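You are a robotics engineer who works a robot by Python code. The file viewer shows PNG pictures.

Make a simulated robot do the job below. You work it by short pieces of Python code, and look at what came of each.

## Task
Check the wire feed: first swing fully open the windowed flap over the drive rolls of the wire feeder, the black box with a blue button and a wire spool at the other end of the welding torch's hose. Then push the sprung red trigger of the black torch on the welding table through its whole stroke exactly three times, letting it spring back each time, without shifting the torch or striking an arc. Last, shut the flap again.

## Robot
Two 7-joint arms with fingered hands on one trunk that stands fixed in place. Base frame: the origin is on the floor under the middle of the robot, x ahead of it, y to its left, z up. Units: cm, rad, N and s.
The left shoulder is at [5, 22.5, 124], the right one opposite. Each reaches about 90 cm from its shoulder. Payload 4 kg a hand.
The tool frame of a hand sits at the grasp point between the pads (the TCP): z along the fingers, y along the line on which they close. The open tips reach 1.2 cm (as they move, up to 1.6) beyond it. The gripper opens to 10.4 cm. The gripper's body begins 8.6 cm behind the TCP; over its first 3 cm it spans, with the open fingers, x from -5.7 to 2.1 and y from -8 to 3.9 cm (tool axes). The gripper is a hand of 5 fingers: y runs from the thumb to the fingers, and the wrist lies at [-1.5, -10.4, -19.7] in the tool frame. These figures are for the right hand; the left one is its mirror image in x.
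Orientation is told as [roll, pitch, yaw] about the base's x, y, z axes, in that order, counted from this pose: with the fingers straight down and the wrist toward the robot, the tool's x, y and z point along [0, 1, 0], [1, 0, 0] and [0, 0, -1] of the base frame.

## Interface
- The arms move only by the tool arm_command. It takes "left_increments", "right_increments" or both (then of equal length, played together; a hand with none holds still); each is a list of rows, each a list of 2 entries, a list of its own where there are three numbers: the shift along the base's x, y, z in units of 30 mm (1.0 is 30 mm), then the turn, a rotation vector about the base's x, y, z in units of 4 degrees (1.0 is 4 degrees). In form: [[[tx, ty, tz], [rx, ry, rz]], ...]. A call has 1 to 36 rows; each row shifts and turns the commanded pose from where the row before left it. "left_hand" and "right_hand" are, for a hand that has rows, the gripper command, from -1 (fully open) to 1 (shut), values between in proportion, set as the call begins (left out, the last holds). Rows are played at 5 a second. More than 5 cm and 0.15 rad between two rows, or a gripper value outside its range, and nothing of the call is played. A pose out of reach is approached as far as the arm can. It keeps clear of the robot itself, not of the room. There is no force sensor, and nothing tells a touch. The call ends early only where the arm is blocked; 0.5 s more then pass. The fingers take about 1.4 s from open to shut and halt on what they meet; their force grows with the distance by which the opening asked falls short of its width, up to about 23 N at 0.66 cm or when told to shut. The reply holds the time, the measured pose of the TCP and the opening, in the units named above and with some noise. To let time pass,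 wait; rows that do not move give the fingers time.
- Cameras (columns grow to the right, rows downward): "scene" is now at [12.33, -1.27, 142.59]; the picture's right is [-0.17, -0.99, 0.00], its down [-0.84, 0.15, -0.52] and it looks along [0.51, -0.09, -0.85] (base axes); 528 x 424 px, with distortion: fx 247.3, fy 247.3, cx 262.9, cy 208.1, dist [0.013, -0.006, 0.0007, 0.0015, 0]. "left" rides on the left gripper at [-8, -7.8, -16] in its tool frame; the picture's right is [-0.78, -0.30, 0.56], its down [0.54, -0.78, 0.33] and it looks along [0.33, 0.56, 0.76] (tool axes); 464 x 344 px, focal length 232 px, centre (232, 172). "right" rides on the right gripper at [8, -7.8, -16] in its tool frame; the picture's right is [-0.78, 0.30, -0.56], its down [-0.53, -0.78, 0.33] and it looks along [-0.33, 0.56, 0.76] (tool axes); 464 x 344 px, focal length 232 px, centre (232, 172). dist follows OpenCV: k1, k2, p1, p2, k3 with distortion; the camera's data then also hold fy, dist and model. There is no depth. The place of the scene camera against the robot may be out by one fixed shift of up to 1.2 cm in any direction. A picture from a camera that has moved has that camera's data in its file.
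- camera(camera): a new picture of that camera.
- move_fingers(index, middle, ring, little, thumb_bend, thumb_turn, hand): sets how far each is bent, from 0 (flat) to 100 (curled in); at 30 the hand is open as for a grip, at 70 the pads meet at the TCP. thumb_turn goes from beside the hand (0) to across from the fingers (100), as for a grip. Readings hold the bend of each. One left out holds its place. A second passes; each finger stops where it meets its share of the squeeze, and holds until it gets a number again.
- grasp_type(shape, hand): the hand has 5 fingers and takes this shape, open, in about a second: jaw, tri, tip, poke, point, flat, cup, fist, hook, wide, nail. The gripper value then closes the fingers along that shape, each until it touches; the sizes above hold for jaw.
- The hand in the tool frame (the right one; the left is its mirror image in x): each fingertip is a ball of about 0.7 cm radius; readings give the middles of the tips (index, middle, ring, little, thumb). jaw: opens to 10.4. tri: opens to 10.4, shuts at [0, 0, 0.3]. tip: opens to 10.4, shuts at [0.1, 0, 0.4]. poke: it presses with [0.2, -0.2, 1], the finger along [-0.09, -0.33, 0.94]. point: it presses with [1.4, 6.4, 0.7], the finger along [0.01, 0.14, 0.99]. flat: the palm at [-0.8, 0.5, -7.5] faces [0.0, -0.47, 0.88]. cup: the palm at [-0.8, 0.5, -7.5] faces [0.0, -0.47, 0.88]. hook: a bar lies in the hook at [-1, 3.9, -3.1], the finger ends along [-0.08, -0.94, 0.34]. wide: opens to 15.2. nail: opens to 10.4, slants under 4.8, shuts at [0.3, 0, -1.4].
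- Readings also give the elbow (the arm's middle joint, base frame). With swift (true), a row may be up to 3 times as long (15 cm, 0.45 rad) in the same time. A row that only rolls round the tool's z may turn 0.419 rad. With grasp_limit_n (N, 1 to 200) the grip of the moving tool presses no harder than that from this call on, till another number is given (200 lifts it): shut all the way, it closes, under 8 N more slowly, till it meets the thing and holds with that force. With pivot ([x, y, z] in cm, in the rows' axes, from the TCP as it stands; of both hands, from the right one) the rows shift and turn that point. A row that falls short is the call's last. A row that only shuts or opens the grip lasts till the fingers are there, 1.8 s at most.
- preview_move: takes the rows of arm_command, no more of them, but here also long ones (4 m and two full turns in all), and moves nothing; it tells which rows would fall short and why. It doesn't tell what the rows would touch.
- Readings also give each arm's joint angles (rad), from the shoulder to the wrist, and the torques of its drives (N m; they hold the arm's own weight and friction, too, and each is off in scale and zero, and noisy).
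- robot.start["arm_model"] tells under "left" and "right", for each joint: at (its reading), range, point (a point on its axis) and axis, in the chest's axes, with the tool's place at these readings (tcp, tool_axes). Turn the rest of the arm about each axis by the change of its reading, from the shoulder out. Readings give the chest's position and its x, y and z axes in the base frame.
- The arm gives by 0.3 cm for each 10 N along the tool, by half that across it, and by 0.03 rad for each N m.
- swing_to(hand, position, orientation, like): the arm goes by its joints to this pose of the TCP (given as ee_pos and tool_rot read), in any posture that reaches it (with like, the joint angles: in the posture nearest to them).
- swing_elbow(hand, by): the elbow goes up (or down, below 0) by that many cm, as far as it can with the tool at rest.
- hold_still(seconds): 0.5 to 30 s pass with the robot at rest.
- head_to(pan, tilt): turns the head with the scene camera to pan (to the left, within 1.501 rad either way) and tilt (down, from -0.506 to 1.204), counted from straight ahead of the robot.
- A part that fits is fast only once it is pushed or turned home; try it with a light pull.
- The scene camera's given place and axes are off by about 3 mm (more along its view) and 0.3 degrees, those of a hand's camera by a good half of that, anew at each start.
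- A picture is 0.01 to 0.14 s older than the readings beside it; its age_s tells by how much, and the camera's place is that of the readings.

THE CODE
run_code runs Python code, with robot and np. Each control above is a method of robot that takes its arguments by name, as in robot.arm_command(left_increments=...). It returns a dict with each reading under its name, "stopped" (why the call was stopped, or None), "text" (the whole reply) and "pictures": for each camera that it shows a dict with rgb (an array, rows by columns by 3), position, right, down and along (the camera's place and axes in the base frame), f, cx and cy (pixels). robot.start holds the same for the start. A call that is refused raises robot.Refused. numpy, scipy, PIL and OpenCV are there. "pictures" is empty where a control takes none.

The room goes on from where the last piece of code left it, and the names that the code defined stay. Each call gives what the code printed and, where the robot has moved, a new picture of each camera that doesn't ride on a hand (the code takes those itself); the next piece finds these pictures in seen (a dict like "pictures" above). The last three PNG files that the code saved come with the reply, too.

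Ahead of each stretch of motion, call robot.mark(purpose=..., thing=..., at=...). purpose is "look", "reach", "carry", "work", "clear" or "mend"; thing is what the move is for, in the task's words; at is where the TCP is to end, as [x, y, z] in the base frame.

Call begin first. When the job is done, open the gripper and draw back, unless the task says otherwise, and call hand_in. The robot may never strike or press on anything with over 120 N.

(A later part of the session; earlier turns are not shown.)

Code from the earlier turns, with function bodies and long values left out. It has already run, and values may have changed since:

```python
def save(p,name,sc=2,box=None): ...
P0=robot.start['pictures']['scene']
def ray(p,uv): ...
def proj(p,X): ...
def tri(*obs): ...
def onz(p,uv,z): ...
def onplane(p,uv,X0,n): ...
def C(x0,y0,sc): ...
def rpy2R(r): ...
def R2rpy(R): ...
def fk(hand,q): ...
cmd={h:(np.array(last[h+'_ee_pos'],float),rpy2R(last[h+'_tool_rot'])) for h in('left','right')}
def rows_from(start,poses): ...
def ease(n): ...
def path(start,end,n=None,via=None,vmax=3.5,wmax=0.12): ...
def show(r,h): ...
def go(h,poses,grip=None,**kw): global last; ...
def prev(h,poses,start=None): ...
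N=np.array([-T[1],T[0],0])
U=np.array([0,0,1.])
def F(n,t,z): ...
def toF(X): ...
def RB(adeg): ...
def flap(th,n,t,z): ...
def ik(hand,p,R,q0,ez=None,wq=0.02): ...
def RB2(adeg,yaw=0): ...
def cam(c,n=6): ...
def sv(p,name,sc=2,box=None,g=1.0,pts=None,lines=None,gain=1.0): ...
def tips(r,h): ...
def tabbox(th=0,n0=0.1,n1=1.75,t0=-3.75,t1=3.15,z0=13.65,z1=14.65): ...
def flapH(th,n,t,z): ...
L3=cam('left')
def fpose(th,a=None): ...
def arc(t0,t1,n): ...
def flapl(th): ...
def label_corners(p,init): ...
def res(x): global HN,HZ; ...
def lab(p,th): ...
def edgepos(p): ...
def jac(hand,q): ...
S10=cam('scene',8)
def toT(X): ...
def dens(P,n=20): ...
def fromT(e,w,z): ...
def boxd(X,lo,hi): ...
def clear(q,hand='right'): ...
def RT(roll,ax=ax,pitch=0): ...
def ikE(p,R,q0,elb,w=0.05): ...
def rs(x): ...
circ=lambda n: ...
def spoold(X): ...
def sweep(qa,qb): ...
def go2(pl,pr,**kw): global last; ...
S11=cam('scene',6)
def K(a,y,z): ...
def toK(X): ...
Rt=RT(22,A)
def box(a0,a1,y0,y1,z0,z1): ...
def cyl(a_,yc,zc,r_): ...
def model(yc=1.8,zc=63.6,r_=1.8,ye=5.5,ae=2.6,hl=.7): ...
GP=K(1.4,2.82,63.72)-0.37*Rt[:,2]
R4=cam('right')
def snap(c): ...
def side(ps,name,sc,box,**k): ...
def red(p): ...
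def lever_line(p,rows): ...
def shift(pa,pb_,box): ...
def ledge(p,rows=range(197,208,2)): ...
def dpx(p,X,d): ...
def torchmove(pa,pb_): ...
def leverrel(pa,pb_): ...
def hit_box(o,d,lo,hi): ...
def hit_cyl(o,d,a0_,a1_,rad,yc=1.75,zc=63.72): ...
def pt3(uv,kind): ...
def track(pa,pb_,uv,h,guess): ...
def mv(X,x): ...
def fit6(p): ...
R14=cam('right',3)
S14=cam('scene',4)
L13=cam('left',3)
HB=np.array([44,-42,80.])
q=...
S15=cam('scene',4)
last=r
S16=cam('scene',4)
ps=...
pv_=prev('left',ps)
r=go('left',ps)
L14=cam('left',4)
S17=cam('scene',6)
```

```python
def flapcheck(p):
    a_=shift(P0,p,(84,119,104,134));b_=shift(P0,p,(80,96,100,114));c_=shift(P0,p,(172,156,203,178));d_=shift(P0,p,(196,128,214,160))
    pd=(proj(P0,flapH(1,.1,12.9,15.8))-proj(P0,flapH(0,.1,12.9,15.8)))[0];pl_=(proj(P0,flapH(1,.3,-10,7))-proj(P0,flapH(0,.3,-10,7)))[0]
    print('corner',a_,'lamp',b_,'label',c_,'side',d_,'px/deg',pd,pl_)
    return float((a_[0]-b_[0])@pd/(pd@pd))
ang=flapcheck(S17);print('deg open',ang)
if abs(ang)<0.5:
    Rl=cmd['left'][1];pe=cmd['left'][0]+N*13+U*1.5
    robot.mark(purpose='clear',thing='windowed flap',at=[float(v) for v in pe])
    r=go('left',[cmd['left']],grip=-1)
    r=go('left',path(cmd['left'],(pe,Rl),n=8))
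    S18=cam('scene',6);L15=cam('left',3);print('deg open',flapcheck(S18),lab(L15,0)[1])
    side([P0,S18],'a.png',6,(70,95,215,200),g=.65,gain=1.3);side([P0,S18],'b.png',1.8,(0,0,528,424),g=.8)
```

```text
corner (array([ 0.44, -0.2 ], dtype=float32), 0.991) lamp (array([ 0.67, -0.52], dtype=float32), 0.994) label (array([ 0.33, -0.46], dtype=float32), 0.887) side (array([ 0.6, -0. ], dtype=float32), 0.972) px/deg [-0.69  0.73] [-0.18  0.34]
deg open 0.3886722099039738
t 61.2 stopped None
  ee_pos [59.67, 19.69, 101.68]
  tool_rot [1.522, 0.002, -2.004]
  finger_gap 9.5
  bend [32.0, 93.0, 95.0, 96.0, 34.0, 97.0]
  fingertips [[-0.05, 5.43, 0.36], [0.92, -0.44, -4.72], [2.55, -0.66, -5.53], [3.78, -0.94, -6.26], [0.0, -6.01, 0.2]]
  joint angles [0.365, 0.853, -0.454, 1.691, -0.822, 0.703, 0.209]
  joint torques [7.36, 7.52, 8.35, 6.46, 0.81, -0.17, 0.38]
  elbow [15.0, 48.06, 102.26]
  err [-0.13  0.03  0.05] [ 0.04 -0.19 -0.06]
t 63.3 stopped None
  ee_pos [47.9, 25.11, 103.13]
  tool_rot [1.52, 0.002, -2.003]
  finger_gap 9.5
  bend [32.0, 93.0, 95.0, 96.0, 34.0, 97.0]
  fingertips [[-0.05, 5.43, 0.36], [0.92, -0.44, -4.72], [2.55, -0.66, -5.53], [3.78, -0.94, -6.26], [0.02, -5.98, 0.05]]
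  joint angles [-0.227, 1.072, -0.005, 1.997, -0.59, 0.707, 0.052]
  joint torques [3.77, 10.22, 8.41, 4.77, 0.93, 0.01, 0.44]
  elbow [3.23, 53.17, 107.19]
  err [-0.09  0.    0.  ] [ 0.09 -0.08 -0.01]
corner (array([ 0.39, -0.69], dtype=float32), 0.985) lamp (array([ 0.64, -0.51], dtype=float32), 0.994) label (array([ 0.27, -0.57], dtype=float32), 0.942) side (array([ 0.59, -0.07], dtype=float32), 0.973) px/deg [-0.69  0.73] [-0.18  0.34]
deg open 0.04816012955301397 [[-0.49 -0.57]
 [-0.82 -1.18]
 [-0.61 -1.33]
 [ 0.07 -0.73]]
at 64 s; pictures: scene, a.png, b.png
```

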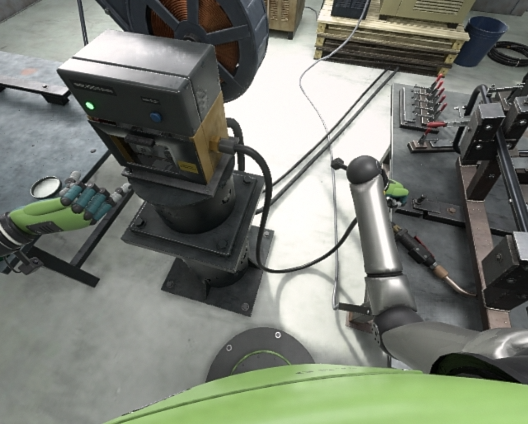

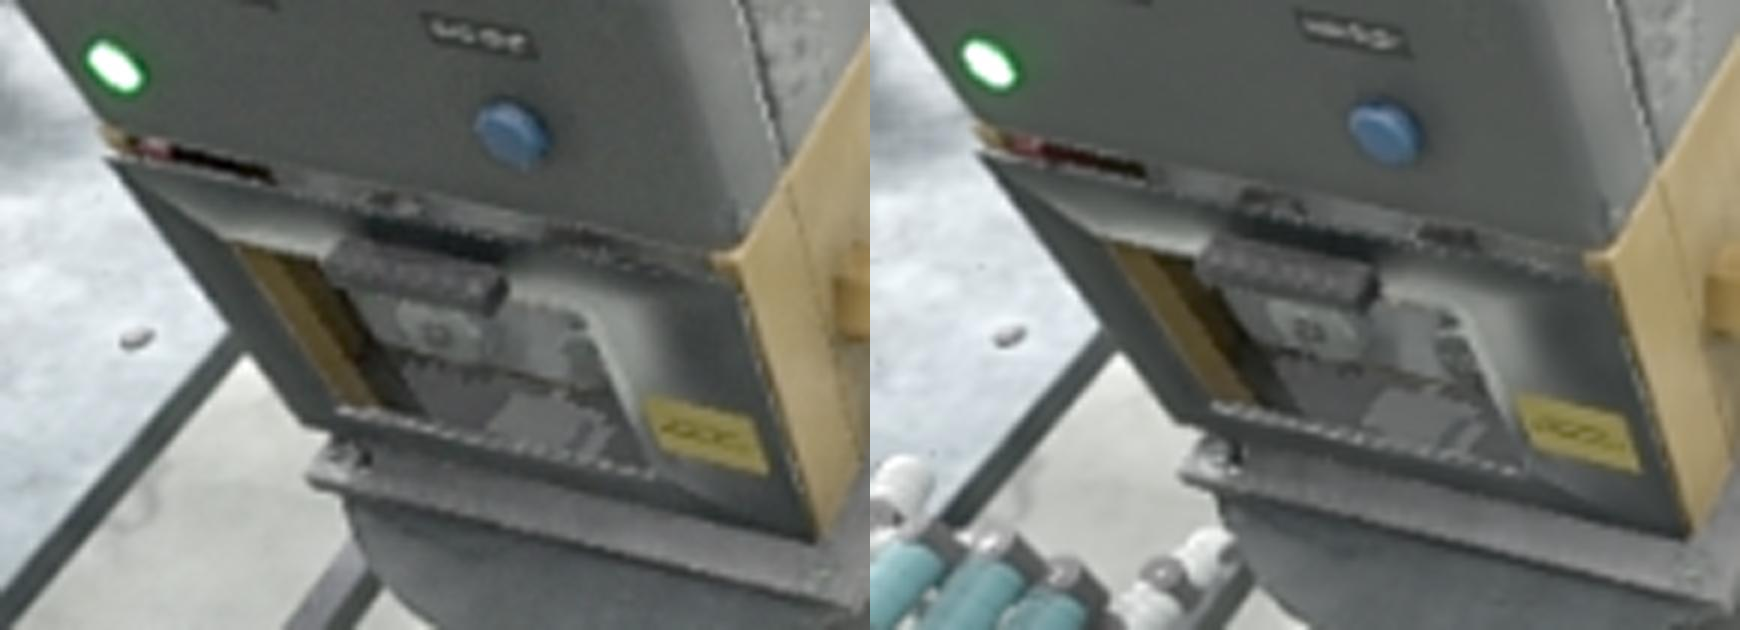

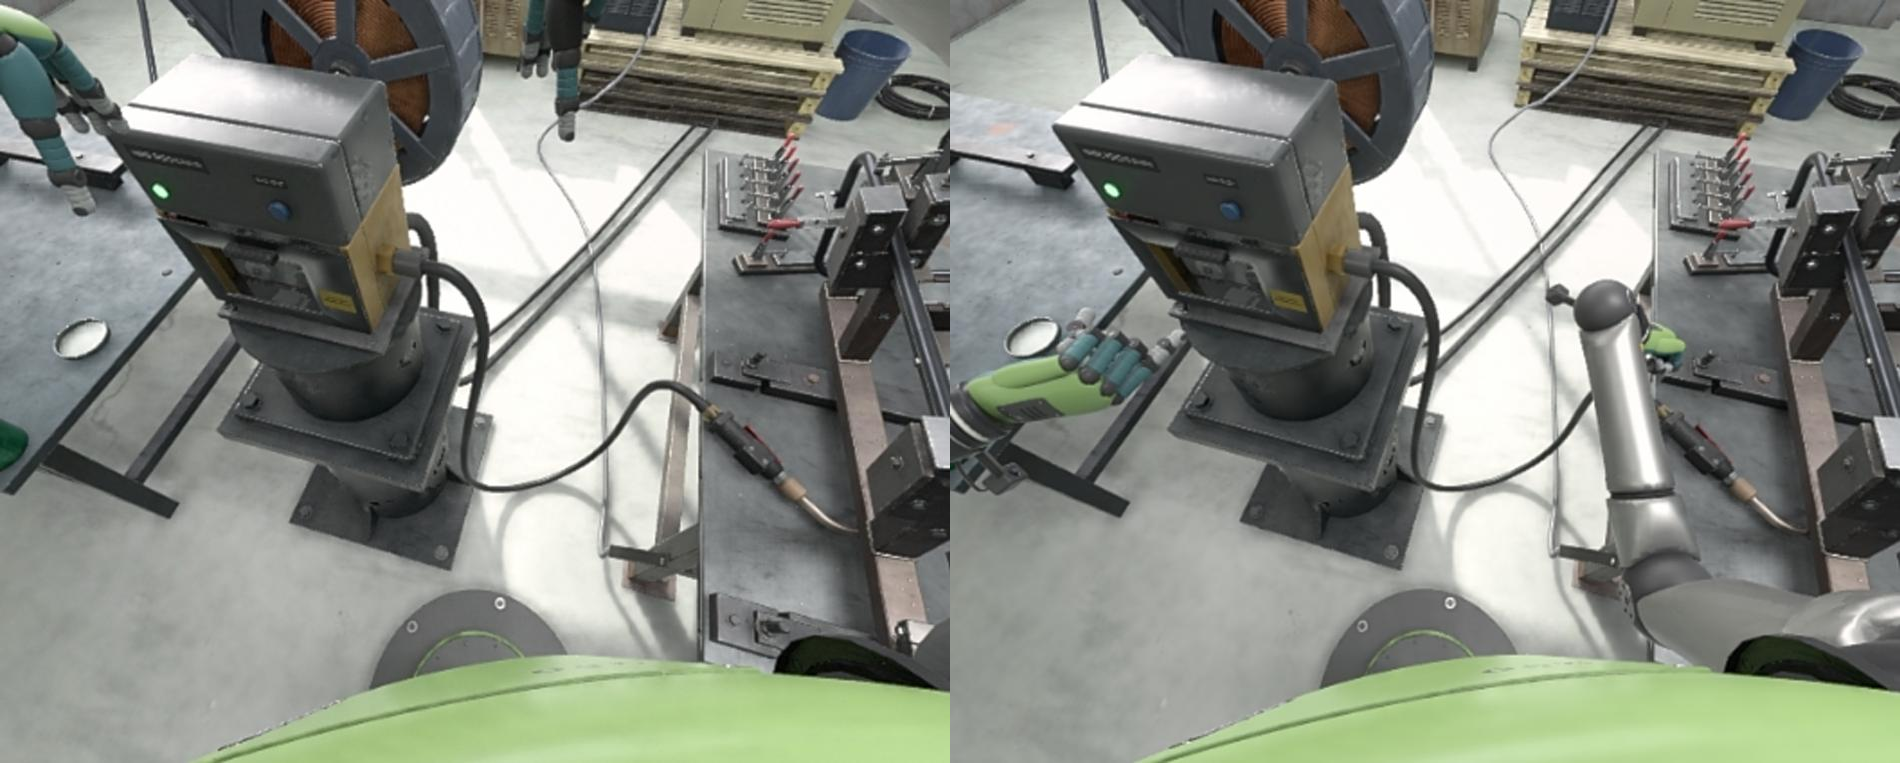

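Request:
hand_in()

```text
Handed in.
```

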